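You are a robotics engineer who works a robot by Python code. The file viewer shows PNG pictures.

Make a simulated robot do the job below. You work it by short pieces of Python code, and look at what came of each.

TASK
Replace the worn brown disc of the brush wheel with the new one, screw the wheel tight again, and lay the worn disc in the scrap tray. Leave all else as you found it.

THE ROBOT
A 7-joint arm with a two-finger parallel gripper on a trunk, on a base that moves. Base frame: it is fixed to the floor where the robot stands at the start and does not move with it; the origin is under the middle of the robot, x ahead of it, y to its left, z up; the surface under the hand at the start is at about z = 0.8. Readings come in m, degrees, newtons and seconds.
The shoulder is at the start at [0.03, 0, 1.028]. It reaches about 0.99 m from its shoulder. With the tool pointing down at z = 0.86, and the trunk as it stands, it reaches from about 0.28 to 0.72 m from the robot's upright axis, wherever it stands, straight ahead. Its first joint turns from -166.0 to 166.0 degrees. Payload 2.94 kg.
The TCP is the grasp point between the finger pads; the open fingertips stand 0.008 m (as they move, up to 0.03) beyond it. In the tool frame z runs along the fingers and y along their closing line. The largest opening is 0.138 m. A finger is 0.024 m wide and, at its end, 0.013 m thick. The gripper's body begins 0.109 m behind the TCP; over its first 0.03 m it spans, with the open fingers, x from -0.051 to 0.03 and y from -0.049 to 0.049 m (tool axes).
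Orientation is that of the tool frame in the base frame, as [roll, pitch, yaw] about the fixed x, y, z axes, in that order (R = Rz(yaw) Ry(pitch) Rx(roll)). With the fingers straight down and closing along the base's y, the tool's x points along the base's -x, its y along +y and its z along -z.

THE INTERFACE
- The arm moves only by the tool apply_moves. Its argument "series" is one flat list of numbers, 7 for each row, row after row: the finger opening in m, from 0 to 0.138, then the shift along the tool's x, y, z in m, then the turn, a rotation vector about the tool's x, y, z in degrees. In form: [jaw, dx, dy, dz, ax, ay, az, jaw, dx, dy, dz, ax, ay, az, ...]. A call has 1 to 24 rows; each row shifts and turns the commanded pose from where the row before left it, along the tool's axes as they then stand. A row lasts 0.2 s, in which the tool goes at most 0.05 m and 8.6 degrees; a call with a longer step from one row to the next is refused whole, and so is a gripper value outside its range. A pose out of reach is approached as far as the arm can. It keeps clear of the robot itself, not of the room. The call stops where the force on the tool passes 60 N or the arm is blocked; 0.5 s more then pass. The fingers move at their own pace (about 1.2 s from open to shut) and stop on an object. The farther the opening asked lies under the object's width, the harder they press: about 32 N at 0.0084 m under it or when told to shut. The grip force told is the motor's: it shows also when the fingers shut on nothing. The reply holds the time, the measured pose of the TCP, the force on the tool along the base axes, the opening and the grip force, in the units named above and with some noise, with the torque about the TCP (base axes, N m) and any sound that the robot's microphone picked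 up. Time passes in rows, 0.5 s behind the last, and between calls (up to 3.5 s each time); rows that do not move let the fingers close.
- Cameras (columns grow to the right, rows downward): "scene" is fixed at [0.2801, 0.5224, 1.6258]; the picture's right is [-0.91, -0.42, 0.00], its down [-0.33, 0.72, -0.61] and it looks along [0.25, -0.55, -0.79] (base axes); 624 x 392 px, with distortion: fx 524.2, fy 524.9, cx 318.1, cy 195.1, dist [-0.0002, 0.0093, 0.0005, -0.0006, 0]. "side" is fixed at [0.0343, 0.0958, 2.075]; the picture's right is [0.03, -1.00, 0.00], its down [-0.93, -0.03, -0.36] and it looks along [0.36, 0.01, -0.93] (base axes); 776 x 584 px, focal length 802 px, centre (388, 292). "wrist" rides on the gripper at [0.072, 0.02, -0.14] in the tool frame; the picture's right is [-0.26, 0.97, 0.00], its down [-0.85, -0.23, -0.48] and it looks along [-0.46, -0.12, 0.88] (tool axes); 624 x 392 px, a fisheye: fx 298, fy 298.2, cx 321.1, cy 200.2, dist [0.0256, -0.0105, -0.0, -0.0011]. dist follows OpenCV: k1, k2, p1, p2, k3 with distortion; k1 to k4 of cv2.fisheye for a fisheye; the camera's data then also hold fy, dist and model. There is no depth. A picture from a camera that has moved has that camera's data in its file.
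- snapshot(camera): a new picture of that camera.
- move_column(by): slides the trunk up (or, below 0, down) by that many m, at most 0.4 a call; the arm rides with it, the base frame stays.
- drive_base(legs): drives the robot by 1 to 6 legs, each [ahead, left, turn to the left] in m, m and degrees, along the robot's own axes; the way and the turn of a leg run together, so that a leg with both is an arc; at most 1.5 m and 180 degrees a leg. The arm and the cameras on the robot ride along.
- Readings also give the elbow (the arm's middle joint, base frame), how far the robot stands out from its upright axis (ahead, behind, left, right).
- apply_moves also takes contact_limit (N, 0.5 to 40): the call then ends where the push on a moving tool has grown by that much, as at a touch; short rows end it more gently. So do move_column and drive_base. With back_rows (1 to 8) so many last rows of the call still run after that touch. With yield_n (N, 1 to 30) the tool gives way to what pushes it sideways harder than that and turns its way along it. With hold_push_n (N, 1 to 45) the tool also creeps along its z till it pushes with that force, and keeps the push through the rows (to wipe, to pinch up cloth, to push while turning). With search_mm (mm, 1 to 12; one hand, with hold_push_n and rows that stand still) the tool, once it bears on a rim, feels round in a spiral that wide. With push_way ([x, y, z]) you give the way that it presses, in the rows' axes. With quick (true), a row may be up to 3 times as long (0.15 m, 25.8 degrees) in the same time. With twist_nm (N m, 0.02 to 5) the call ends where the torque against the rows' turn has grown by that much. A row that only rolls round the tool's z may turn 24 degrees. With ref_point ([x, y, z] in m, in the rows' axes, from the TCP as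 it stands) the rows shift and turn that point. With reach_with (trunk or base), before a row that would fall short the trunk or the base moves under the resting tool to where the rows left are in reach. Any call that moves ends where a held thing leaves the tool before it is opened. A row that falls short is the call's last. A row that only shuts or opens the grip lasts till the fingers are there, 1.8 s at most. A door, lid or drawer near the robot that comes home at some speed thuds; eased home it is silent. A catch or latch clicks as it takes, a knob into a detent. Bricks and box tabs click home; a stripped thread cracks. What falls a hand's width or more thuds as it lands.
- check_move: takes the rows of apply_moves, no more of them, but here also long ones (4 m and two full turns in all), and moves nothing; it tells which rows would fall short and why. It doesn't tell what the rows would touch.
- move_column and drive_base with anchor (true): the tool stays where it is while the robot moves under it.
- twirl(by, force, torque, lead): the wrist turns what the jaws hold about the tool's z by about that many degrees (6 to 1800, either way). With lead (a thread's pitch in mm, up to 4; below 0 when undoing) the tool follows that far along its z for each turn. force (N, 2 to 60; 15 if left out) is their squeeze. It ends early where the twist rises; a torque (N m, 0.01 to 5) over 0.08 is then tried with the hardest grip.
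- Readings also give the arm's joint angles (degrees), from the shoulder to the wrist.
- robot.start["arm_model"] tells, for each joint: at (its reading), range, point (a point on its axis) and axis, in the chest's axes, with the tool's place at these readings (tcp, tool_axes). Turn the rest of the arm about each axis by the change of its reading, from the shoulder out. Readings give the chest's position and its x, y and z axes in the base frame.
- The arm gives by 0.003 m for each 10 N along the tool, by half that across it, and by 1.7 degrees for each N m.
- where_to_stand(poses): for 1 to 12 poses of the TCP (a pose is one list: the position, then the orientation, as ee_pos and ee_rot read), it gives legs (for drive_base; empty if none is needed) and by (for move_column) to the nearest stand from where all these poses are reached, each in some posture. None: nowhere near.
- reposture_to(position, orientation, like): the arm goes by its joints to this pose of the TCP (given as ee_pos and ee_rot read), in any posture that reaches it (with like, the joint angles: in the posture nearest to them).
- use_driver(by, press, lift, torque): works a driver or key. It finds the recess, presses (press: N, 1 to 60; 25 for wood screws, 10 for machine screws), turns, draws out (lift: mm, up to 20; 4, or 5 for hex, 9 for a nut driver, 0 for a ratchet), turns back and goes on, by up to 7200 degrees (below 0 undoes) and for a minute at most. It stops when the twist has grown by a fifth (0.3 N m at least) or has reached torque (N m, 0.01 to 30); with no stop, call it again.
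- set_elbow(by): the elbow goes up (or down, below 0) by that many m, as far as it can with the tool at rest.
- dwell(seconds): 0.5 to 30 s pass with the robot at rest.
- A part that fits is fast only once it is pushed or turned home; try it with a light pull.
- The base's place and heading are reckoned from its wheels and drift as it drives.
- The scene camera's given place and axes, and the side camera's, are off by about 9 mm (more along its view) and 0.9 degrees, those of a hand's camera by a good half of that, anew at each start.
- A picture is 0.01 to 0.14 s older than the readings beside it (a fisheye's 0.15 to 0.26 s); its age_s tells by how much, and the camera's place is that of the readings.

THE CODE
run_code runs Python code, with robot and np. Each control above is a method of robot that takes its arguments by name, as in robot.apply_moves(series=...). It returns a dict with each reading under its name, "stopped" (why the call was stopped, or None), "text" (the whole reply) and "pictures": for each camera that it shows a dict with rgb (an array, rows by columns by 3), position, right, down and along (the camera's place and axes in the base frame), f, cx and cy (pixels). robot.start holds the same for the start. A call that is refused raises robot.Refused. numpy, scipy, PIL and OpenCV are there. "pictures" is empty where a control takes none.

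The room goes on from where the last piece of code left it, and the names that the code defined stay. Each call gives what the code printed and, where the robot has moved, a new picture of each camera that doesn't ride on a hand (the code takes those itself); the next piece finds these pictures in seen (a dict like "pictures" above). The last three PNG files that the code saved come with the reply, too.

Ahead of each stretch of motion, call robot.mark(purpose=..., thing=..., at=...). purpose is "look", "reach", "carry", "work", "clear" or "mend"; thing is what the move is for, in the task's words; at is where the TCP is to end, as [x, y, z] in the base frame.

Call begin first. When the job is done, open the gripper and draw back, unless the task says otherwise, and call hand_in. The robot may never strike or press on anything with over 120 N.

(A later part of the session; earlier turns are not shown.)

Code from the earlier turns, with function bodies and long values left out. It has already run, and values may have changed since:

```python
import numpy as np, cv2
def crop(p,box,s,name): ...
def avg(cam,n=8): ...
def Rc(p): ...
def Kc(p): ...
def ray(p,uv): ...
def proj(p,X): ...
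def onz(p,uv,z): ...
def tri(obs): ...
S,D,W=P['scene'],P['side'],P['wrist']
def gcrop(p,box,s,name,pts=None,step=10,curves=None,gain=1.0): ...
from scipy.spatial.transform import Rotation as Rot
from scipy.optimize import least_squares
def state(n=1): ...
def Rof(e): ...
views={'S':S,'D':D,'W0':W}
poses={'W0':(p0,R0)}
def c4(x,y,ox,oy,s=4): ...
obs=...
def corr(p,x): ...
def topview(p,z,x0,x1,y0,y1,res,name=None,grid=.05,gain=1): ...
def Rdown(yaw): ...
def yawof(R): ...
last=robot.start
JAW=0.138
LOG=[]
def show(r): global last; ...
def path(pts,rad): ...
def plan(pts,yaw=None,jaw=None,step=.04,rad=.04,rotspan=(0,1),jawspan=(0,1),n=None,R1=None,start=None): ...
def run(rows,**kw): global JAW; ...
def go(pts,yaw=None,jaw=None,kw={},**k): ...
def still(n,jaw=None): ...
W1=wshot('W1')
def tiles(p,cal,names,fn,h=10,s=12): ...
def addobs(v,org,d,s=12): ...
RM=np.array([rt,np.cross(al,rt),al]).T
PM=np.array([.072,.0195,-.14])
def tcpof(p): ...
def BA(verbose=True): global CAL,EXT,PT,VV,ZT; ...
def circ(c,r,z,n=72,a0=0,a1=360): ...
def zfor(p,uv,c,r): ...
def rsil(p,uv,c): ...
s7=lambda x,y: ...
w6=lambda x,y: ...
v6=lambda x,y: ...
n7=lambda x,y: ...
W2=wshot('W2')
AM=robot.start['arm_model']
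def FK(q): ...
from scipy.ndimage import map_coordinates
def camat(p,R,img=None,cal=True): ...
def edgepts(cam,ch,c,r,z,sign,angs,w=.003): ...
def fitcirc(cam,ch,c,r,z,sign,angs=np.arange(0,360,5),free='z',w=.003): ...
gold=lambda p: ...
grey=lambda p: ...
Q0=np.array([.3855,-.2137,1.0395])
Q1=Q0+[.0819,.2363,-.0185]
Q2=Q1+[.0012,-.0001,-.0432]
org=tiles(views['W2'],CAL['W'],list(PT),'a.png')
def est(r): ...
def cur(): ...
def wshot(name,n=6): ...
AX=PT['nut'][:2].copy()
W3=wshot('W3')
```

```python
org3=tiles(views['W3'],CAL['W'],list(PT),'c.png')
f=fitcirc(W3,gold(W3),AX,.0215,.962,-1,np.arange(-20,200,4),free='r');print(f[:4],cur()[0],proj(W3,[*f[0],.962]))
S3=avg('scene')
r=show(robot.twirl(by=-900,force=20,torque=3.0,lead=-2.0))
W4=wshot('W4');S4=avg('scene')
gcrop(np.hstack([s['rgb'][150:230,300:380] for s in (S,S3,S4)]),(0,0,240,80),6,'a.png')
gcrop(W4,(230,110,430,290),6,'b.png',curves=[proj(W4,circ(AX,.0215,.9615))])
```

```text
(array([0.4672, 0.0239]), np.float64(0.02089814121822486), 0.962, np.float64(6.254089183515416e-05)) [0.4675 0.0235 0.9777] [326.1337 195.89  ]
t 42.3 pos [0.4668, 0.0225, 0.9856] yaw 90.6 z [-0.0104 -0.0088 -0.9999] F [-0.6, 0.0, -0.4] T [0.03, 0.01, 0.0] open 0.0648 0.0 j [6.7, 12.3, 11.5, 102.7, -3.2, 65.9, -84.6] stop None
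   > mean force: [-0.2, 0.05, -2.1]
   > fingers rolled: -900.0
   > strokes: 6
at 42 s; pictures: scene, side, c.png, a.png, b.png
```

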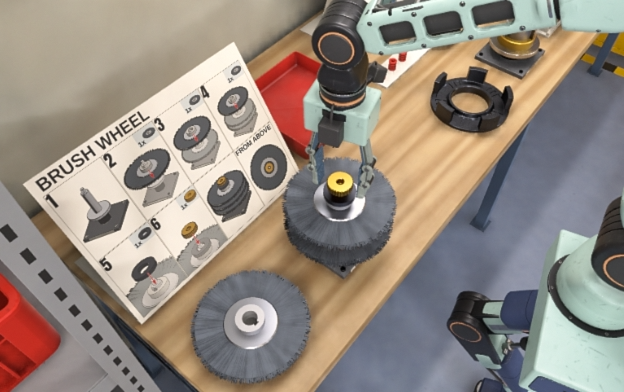

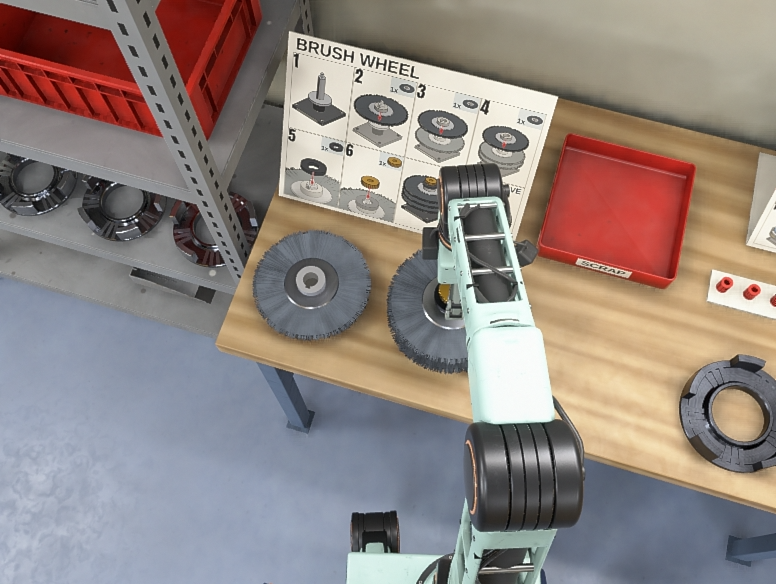

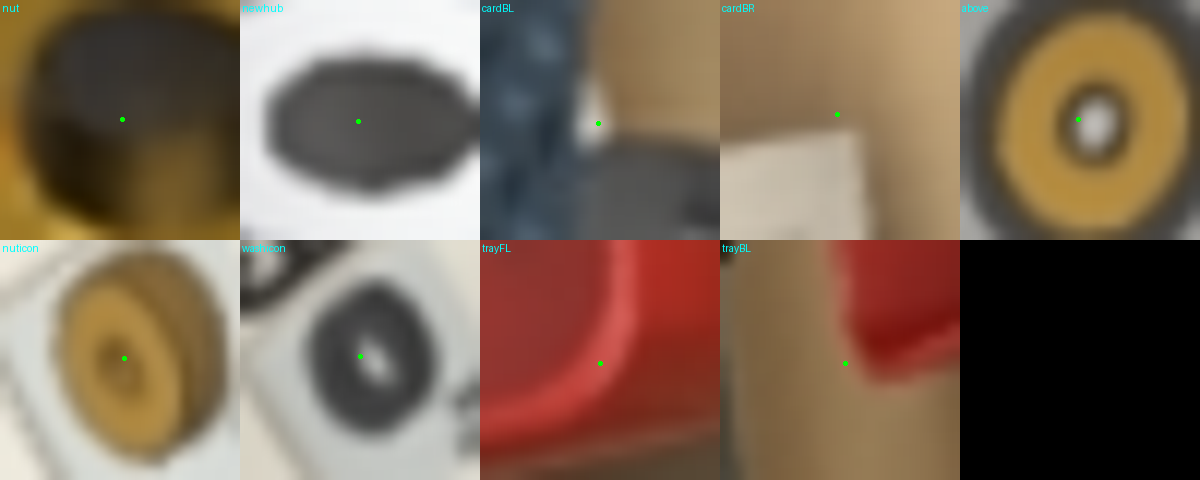

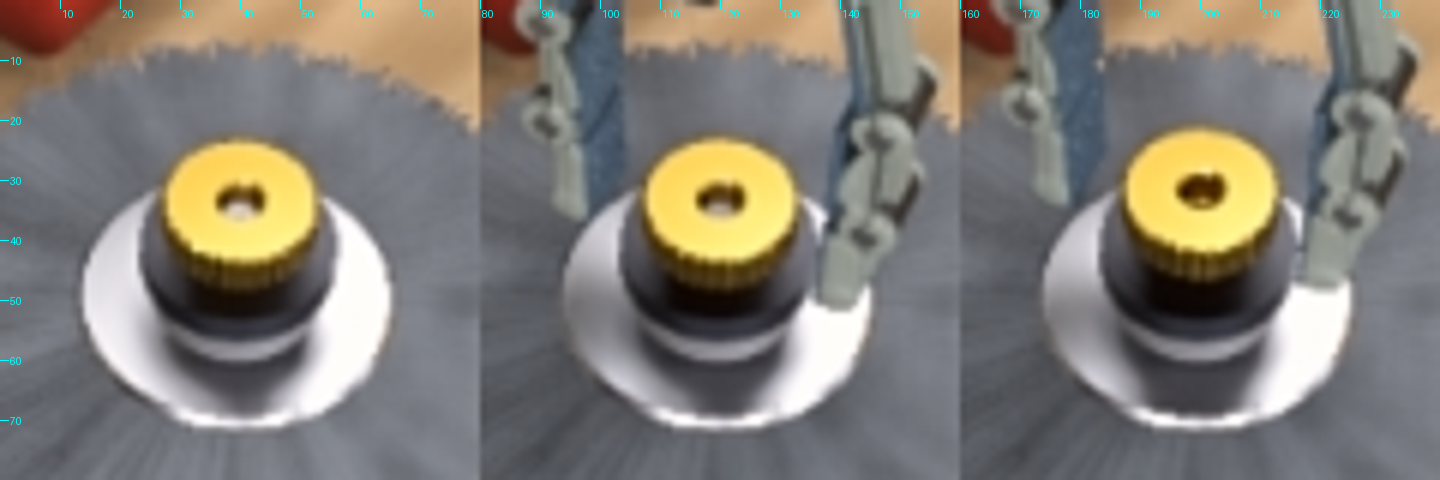

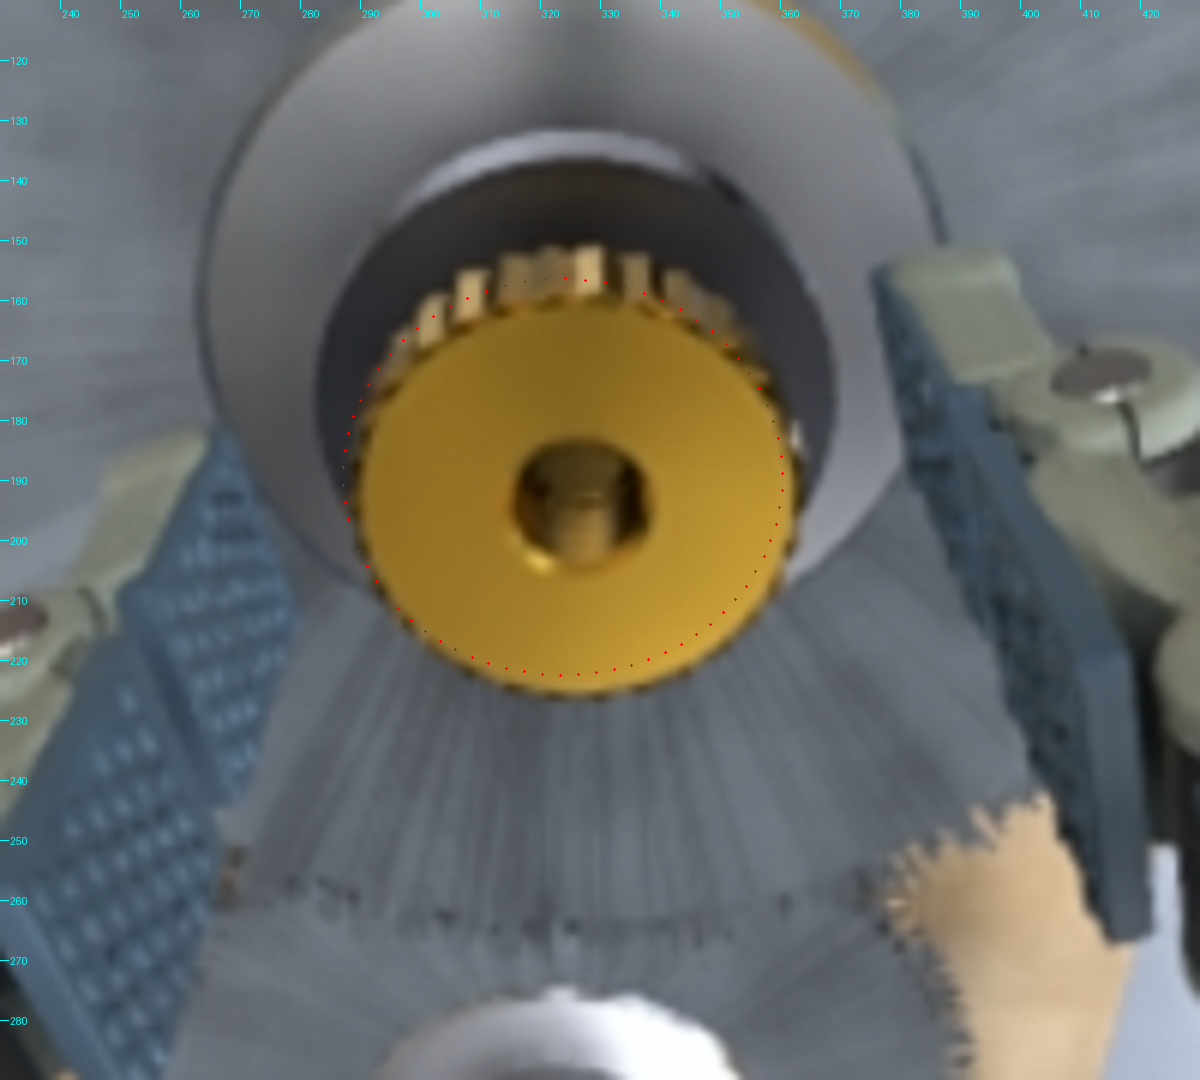

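```python
def nutz(s,z0):
    cam=corr(s,CAL['S']);ch=gold(s);m=np.clip(ch[160:205,320:362]-110,0,30);yy,xx=np.mgrid[160:205,320:362]
    return (m*xx).sum()/m.sum(),(m*yy).sum()/m.sum()
print([nutz(s,0) for s in (S,S3,S4)],proj(VV['S'],[[*AX,.9615],[*AX,.9715]]))
r=show(robot.twirl(by=-1800,force=20,torque=1.0,lead=-1.5))
W5=wshot('W5');S5=avg('scene')
gcrop(np.hstack([s['rgb'][140:230,300:380] for s in (S,S4,S5)]),(0,0,240,90),6,'a.png')
gcrop(W5,(230,110,430,290),6,'b.png')
```

```text
[(np.float64(338.8421752426539), np.float64(182.23055444754687)), (np.float64(338.3283833006444), np.float64(182.0162510507145)), (np.float64(338.26776859504133), np.float64(180.42176308539945))] [[340.0535 183.3939]
 [340.2314 179.5828]]
t 87.9 pos [0.4676, 0.023, 0.9882] yaw 22.7 z [-0.0142 -0.0249 -0.9996] F [-0.2, -0.1, 0.3] T [-0.01, -0.02, 0.04] open 0.0661 0.1 j [-0.5, 12.1, 3.8, 102.2, -2.2, 66.6, -17.6] stop it turns too hard, or the strokes slip, at about 0.63 N m
   > mean force: [-0.31, 0.08, -0.22]
   > fingers rolled: -792.0
   > strokes: 7
   > stopped: it turns too hard, or the strokes slip, at about 0.63 N m
at 88 s; pictures: scene, side, a.png, b.png
```

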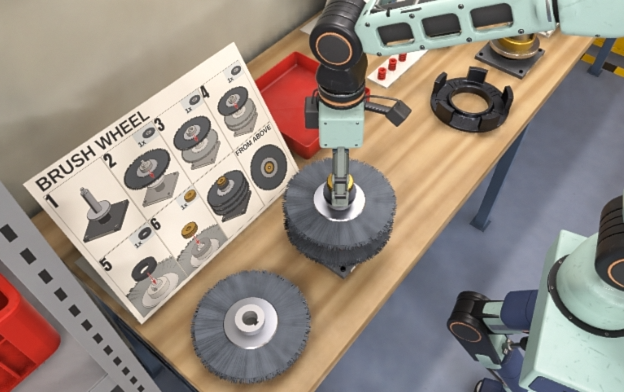

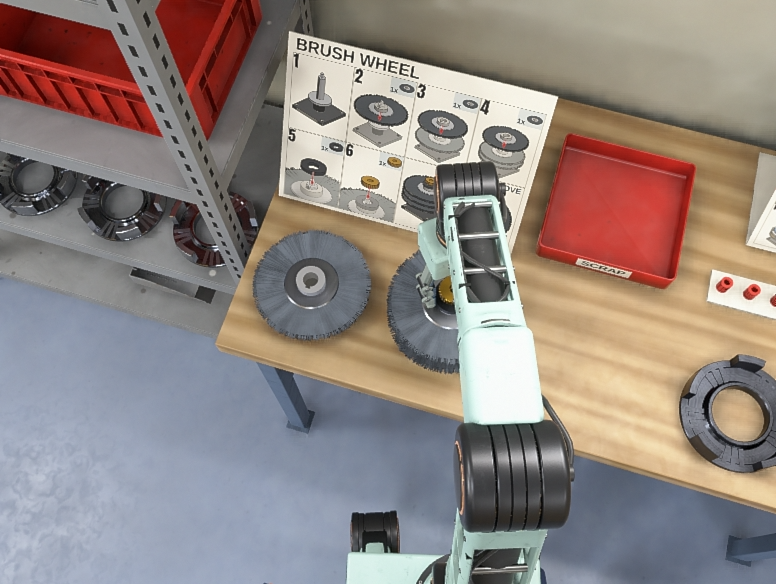

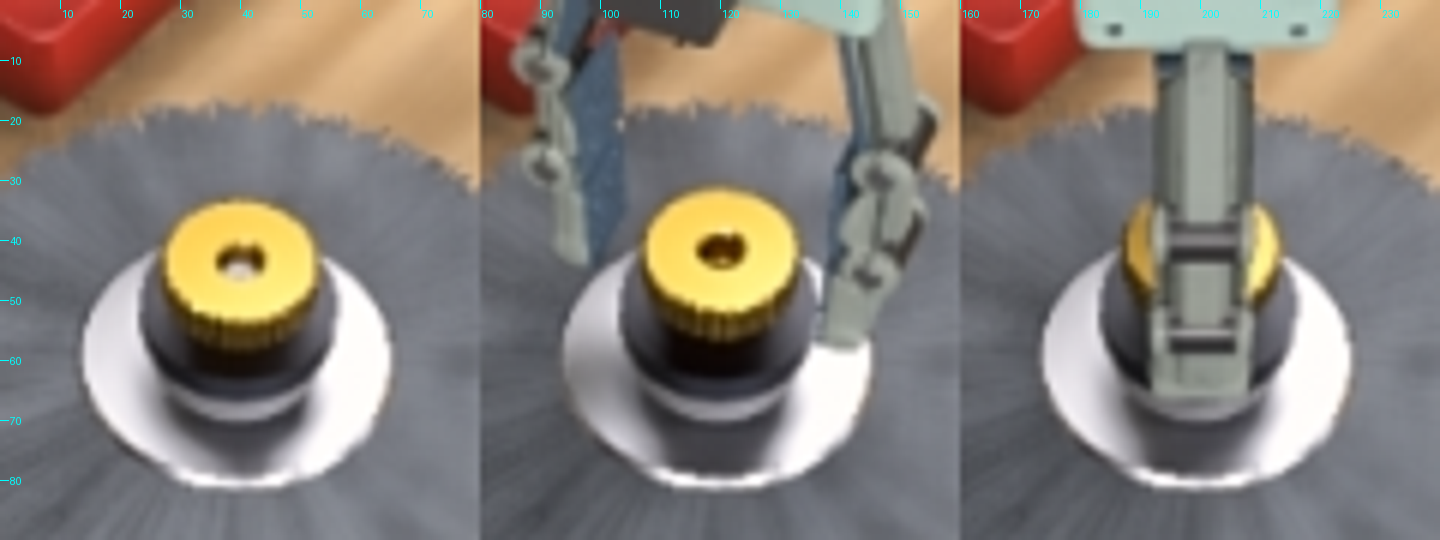

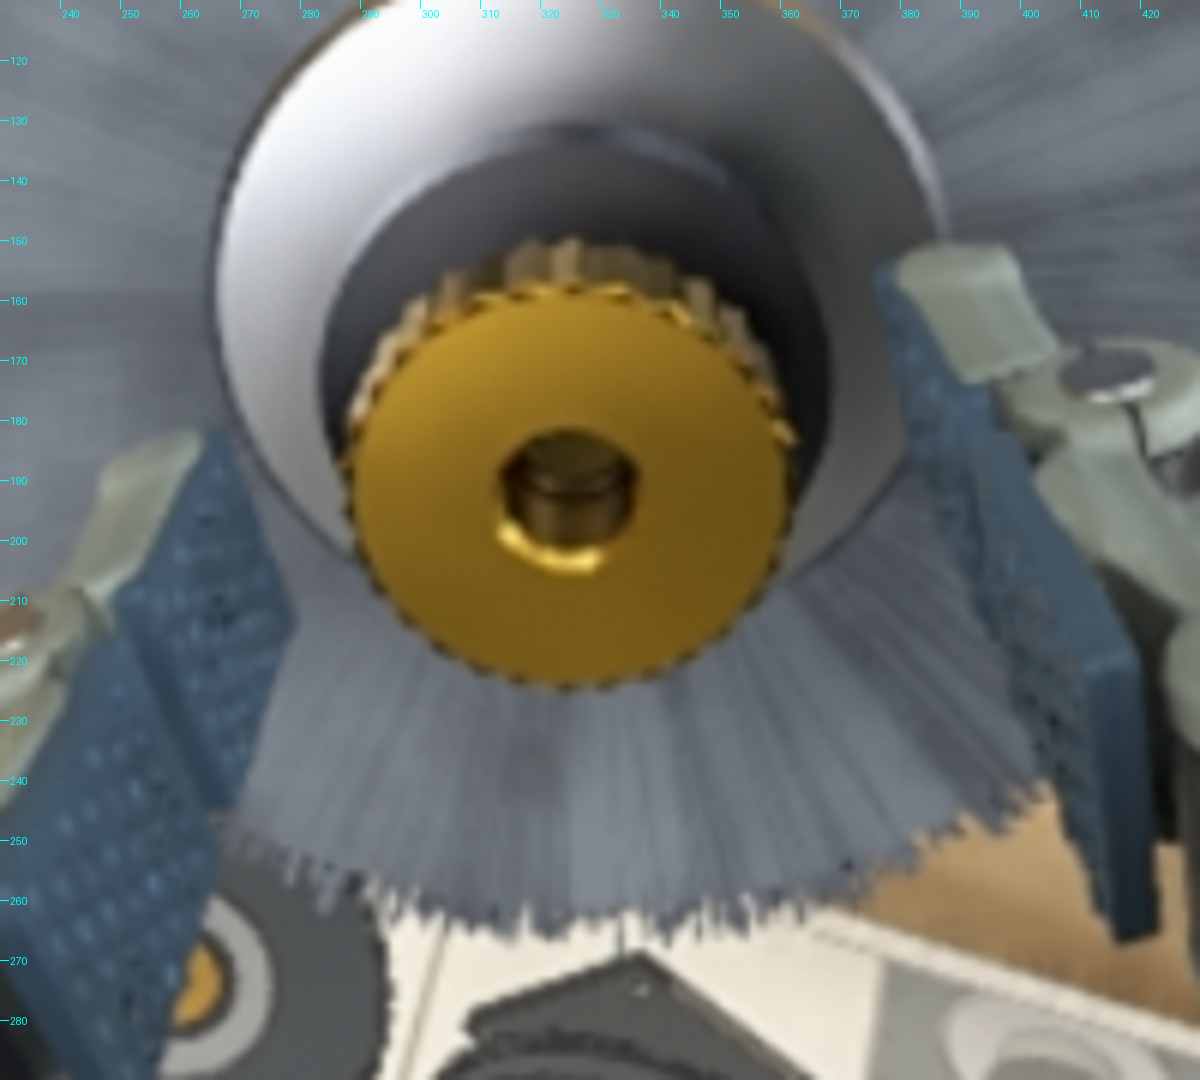

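```python
addobs('W3',org3,{'newhub':(372,125),'cardBR':(858,129),'above':(1095,125),'washicon':(374,359)})
BA(False); AX=PT['nut'][:2].copy(); print(PT['nut'],PT['newhub'])
for v in ['W1','W2','W3','W4','W5']:
    cam=corr(views[v],CAL['W']);p,R=tcpof(views[v]);y=yawof(R)
    f=fitcirc(cam,gold(cam),AX,.021,.9615 if v<'W4' else .966,-1,y+np.arange(-110,110,3),free='r')
    g=fitcirc(cam,gold(cam),AX,.0209,.9615 if v<'W4' else .966,-1,y+np.arange(-180,180,3),free='z')
    h=fitcirc(cam,grey(cam),AX,.028,.9435,1,y-15+np.r_[np.arange(-110,-55,3),np.arange(55,110,3)],free='r')
    print(v,p,round(y),'nut',f[:4],'\n    ',g[:4],'\n    washer',h[:4])
gcrop(np.hstack([views[v]['rgb'][125:235,275:375] for v in ('W2','W4','W5')]),(0,0,300,110),5,'a.png',gain=1.8,step=0)
gcrop(np.hstack([s['rgb'][165:215,318:362] for s in (S,S4,S5)]),(0,0,132,50),11,'b.png',gain=1.8,step=5)
```

```text
{'S': (array([ -0.7,   1.3, -19.3]), array([0.05, 0.07, 0.24])), 'D': (array([-3.1,  1.8,  9.6]), array([-0.29, -0.34,  0.14])), 'W': (array([ 0.4, -5.2,  5. ]), array([ 0.18, -0.92, -0.62]))} 0.8000334704835118 22.278044582985814 sd [0.0004 0.0005 0.0007 0.002  0.0018 0.0021 0.0017] [0.0005 0.001  0.0005 0.0004 0.0011]
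[0.4677 0.0235 0.9616] [0.528  0.2511 0.8384]
W1 [0.4673 0.0235 1.0196] 0 nut (array([0.4676, 0.0238]), np.float64(0.02132239648161887), 0.9615, np.float64(0.00012828426625778773)) 
     (array([0.4662, 0.0242]), 0.0209, np.float64(0.9652555638059022), np.float64(0.00016780277814363448)) 
    washer (array([0.4682, 0.0236]), np.float64(0.027714945603243148), 0.9435, np.float64(0.00012152616380429679))
W2 [0.469  0.0235 0.9777] 0 nut (array([0.4683, 0.0232]), np.float64(0.020961323064331627), 0.9615, np.float64(6.868427715956728e-05)) 
     (array([0.466 , 0.0239]), 0.0209, np.float64(0.9650822189578707), np.float64(0.00019235261604930165)) 
    washer (array([0.4682, 0.0232]), np.float64(0.027858790465644587), 0.9435, np.float64(6.539641464716785e-05))
W3 [0.4675 0.0235 0.9777] 90 nut (array([0.4672, 0.0241]), np.float64(0.02099065378950744), 0.9615, np.float64(6.623199884974763e-05)) 
     (array([0.4671, 0.0234]), 0.0209, np.float64(0.9626656265323049), np.float64(9.905551898030385e-05)) 
    washer (array([0.4672, 0.0238]), np.float64(0.027901410554332994), 0.9435, np.float64(7.436835412677131e-05))
W4 [0.4672 0.0226 0.9848] 91 nut (array([0.4668, 0.0235]), np.float64(0.021023682199995068), 0.966, np.float64(6.350050757540811e-05)) 
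     (array([0.4667, 0.0228]), 0.0209, np.float64(0.9671797250002205), np.float64(7.258468439408881e-05)) 
    washer (array([0.4668, 0.0232]), np.float64(0.027928385252405954), 0.9435, np.float64(7.449136147172006e-05))
W5 [0.4674 0.0231 0.9876] 23 nut (array([0.4686, 0.0225]), np.float64(0.021274681938907886), 0.966, np.float64(6.451051666558558e-05)) 
     (array([0.4655, 0.0222]), 0.0209, np.float64(0.9714149272896957), np.float64(0.00019290128390433287)) 
    washer (array([0.4674, 0.0223]), np.float64(0.027881367469842006), 0.9435, np.float64(7.61849849195504e-05))
at 88 s; pictures: a.png, b.png
```

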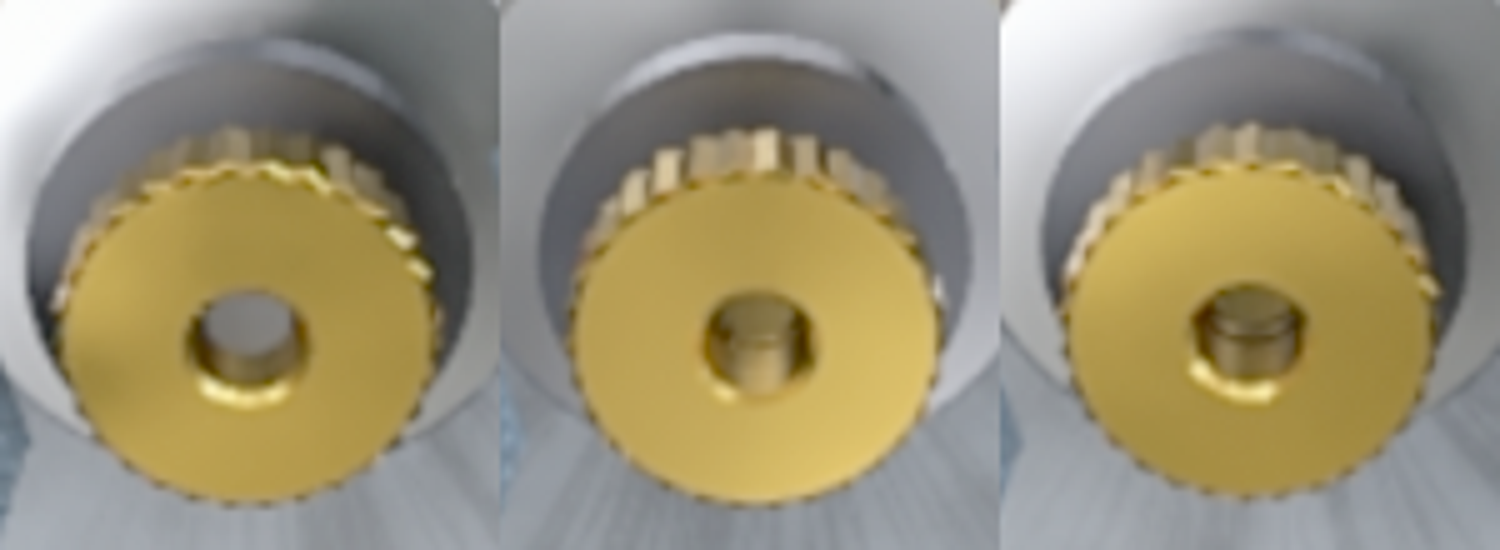

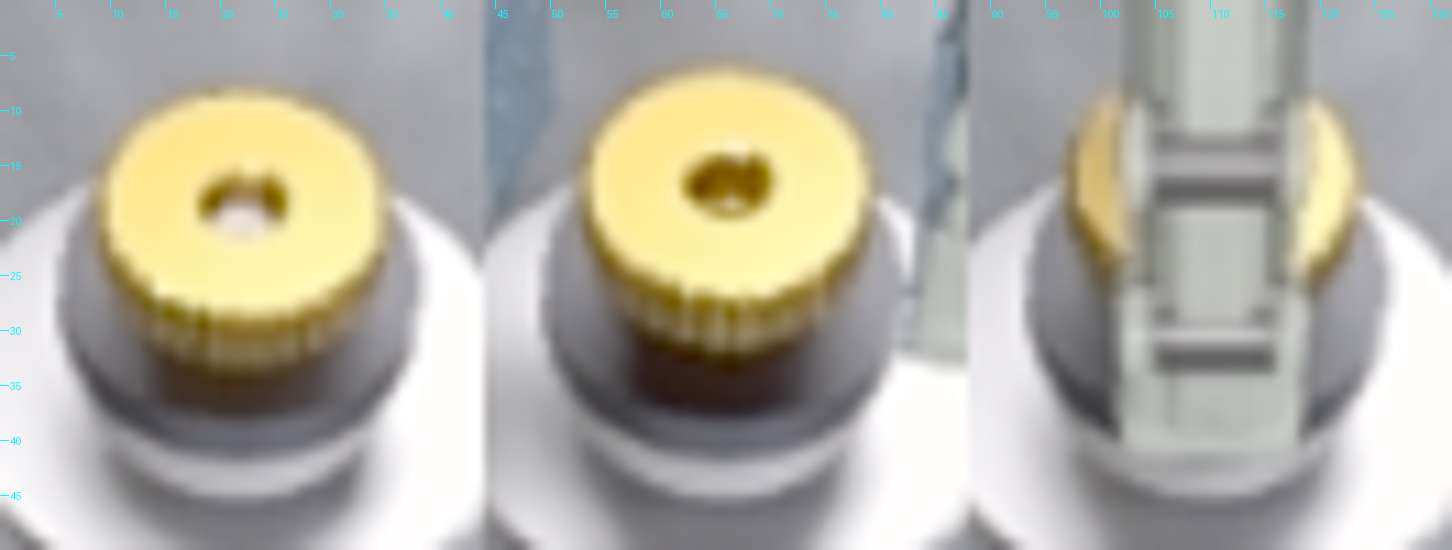

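```python
AX=np.array([.4676,.0234])
robot.mark(purpose='work',thing='knurled nut of the brush wheel',at=[*AX,.99])
rows=plan([[*AX,.9842]],0,.066)
run(np.vstack([rows,still(1,.038),still(2,.038)]))
W6=wshot('W6')
r=run([[.038,0,0,-.002,0,0,0]]*3,contact_limit=6)
W7=wshot('W7')
gcrop(np.hstack([views[v]['rgb'][115:245,255:395] for v in ('W6','W7')]),(0,0,280,130),5,'a.png',gain=1.5,step=0)
```

```text
t 90.6 pos [0.4674, 0.0228, 0.9847] yaw -0.2 z [-0.     -0.0052 -1.    ] F [0.9, -3.1, 0.8] T [-0.02, 0.0, 0.04] open 0.0436 19.0 j [-2.2, 11.8, 1.2, 103.2, -0.6, 65.1, 3.8] stop None
   > mean force: [0.97, -1.97, -0.01]
   > joints allow a turn about the tool's z of: [170.0, -180.0]
t 91.7 pos [0.4672, 0.0232, 0.9847] yaw -0.3 z [ 0.0017 -0.0087 -1.    ] F [0.4, -1.1, 0.6] T [-0.07, 0.0, -0.01] open 0.0436 18.6 j [-2.2, 11.7, 1.2, 103.2, -0.7, 65.1, 3.9] stop stopped in row 3: the force on the tool changed by as much as was asked; the commanded pose now lies on the row's line, as far along as the tool got
   > joints allow a turn about the tool's z of: [170.0, -180.0]
   > stopped in row 3: the force on the tool changed by as much as was asked; the commanded pose now lies on the row's line, as far along as the tool got
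at 92 s; pictures: scene, side, a.png
```

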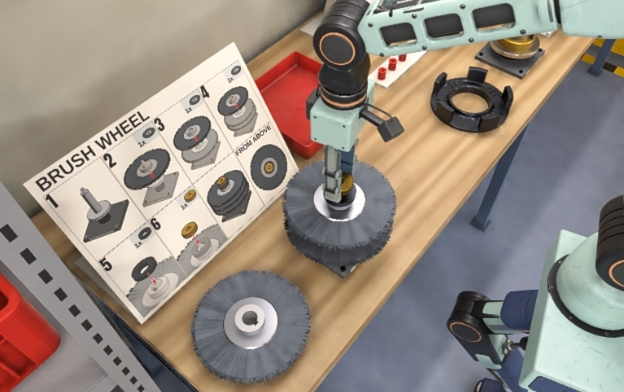

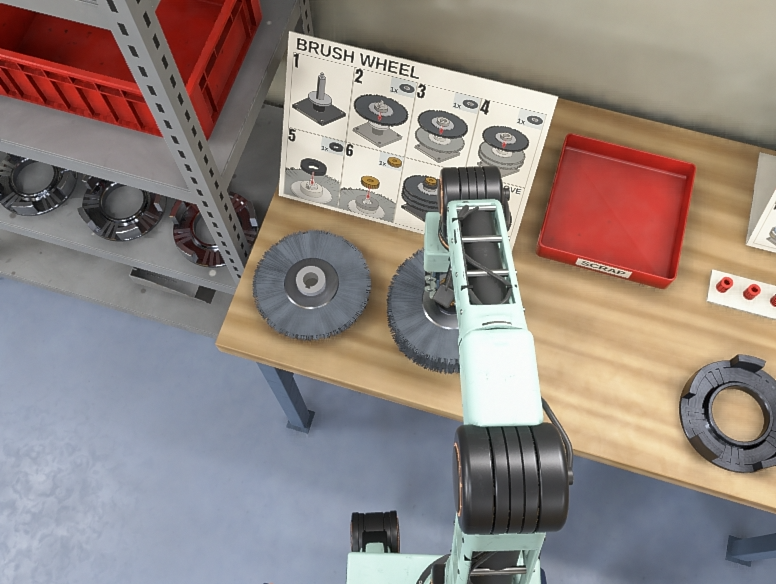

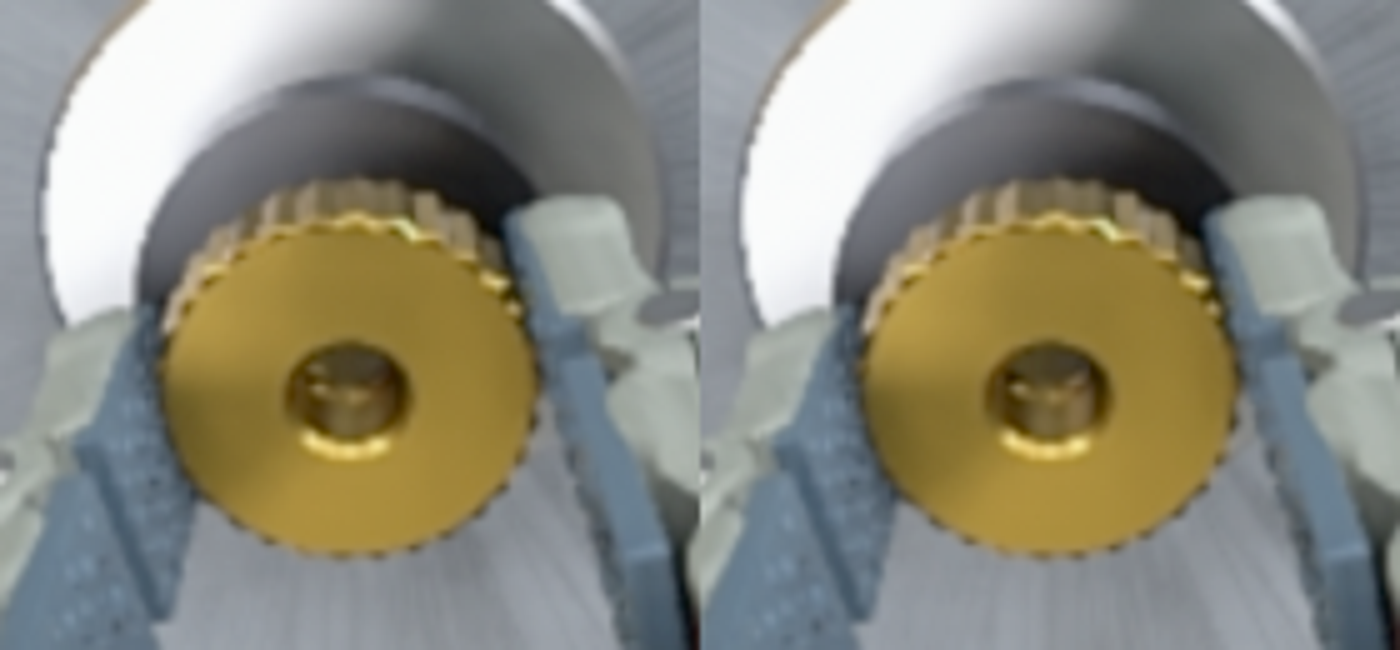

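```python
r=run([[.034,0,0,-.0002,0,0,-20]]*8,twist_nm=.6)
W8=wshot('W8');S8=avg('scene')
gcrop(np.hstack([views[v]['rgb'][115:245,255:395] for v in ('W7','W8')]),(0,0,280,130),5,'a.png',gain=1.5,step=0)
gcrop(np.hstack([s['rgb'][150:215,310:370] for s in (S,S4,S8)]),(0,0,180,65),8,'b.png',gain=1.8,step=5)
```

```text
t 93.7 pos [0.4669, 0.0233, 0.986] yaw 160.3 z [-0.0011  0.0022 -1.    ] F [-1.8, -1.3, -0.5] T [-0.02, 0.04, -0.06] open 0.0436 31.6 j [13.6, 12.2, 19.0, 103.3, -4.2, 65.3, -153.5] stop None
   > joints allow a turn about the tool's z of: [330.0, -20.0]
at 94 s; pictures: scene, side, a.png, b.png
```

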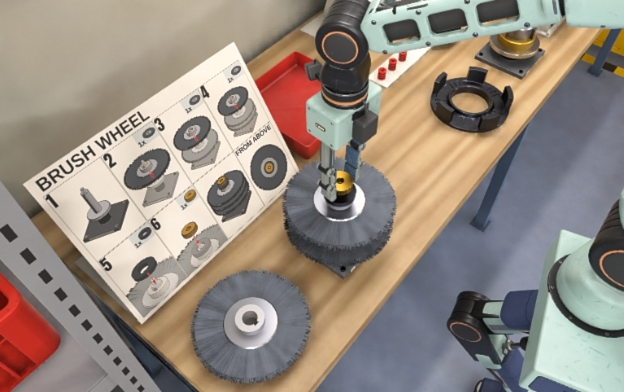

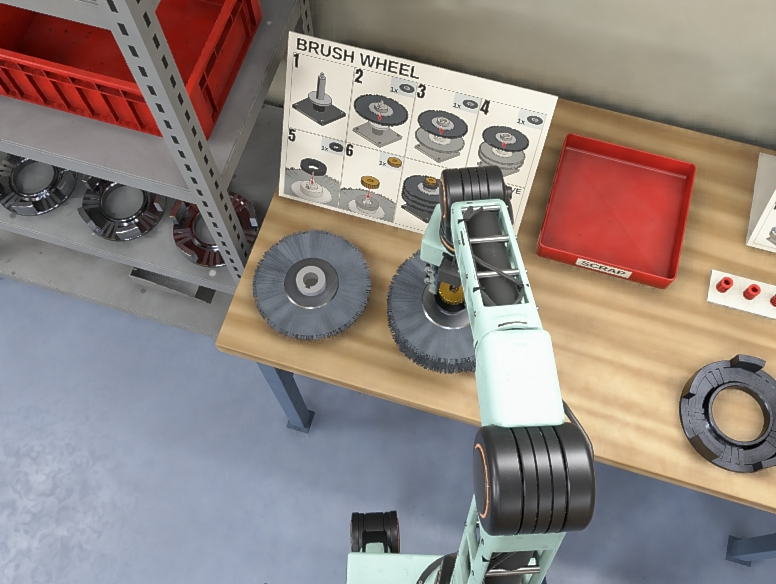

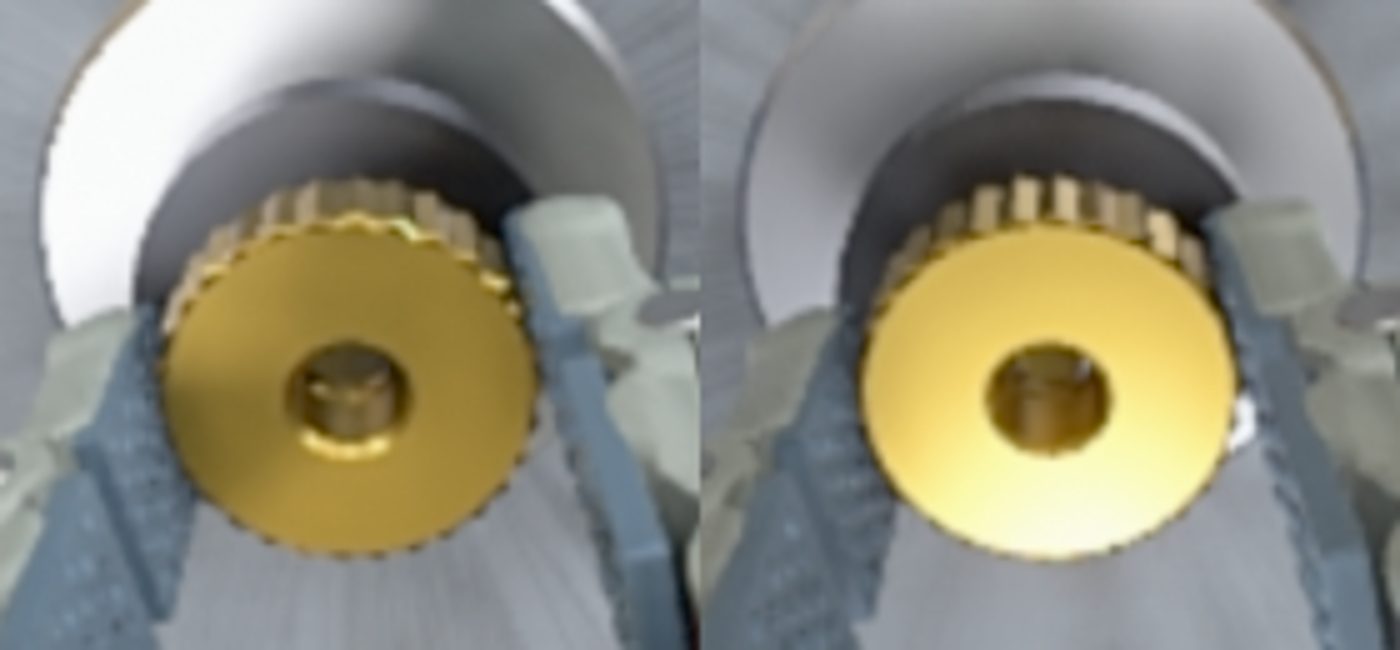

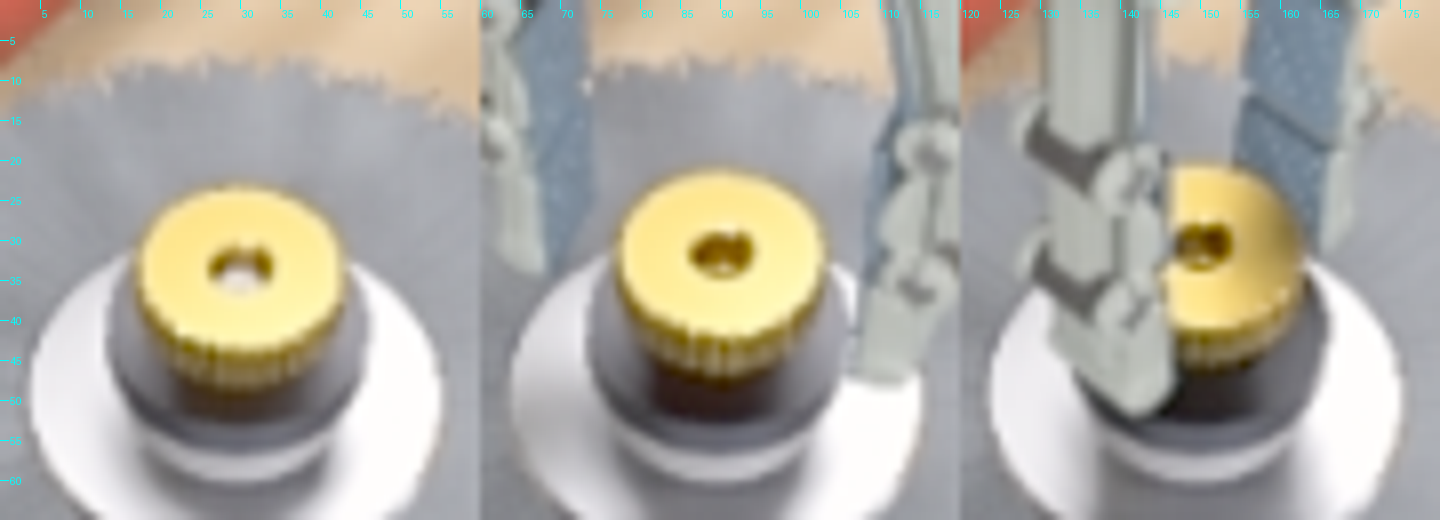

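```python
r=run([[.034,0,0,-.003,0,0,0]]*4,contact_limit=6)
W9=wshot('W9');S9=avg('scene')
gcrop(np.hstack([s['rgb'][150:215,310:370] for s in (S,S8,S9)]),(0,0,180,65),8,'b.png',gain=1.8,step=5)
```

```text
t 94.8 pos [0.4678, 0.0233, 0.9965] yaw 160.0 z [ 0.  0. -1.] F [0.0, -0.3, -1.5] T [-0.03, 0.02, 0.0] open 0.0436 30.7 j [13.6, 11.5, 19.0, 101.9, -3.9, 67.1, -153.4] stop None
   > joints allow a turn about the tool's z of: [330.0, -20.0]
at 95 s; pictures: scene, side, b.png
```

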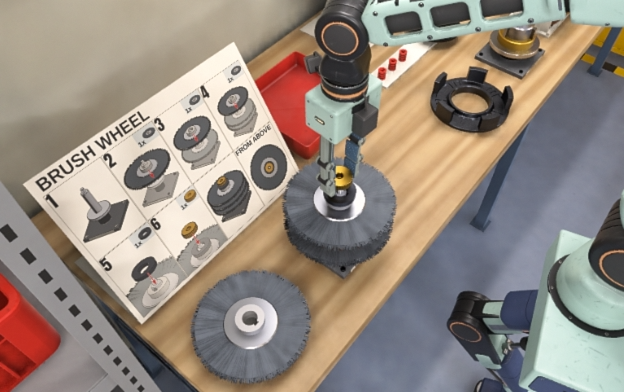

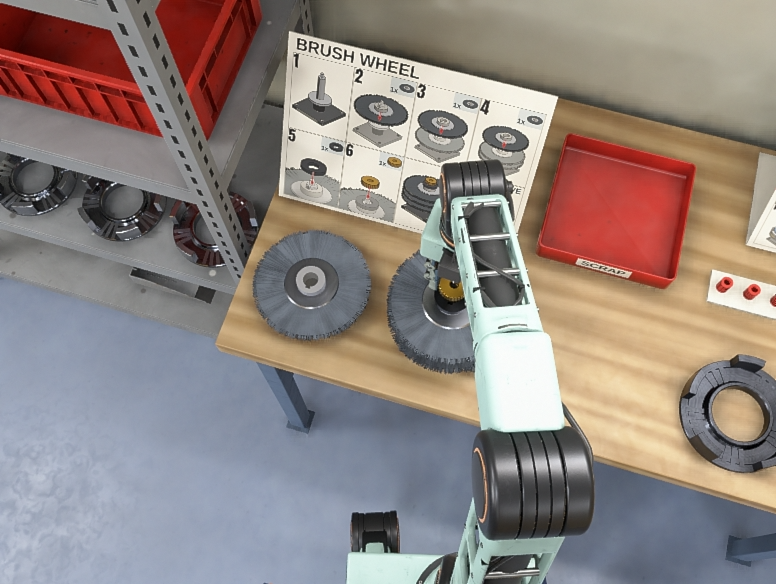

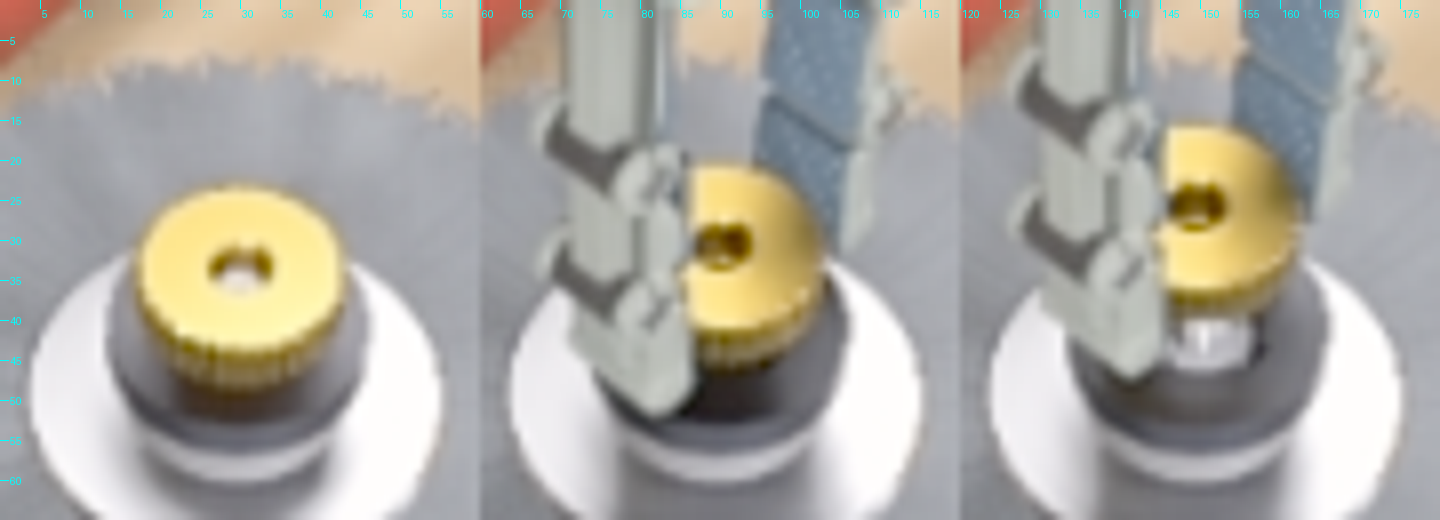

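```python
NUTP=np.array([.475,-.33])
robot.mark(purpose='carry',thing='knurled nut of the brush wheel',at=[*NUTP,.834])
rows=plan([[*AX,1.025],[NUTP[0],NUTP[1],1.0],[*NUTP,.843]],90,rad=[.025,.12],step=.045,rotspan=(.04,.9))
print(len(rows),robot.check_move(series=rows.ravel().tolist())['text'])
run(rows)
r=run([[JAW,0,0,.003,0,0,0]]*5,contact_limit=3)
Wn=wshot('Wn');S10=avg('scene');D10=avg('side')
gcrop(Wn,(0,0,624,392),2,'a.png',step=20)
gcrop(S10,(310,165,370,225),14,'b.png',gain=1.6,step=5)
gcrop(D10,(420,265,485,330),14,'c.png',gain=1.6,step=5)
```

```text
14 every row is in reach
t 98.0 pos [0.4749, -0.3312, 0.8434] yaw 90.1 z [-0.0052 -0.0018 -1.    ] F [0.1, 0.3, -1.2] T [-0.01, -0.02, 0.02] open 0.0436 31.3 j [34.7, 38.2, -2.7, 87.0, 1.7, 55.0, -127.9] stop None
   > joints allow a turn about the tool's z of: [340.0, -80.0]
t 99.9 pos [0.4749, -0.3308, 0.8318] yaw 90.1 z [-0.0052 -0.0018 -1.    ] F [-0.4, 0.3, 0.9] T [0.02, -0.01, 0.0] open 0.0436 31.4 j [34.8, 39.3, -2.5, 87.4, 1.7, 53.5, -127.9] stop stopped in row 5: the force on the tool changed by as much as was asked; the commanded pose now lies on the row's line, as far along as the tool got
   > joints allow a turn about the tool's z of: [340.0, -80.0]
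   > stopped in row 5: the force on the tool changed by as much as was asked; the commanded pose now lies on the row's line, as far along as the tool got
at 100 s; pictures: scene, side, a.png, b.png, c.png
```

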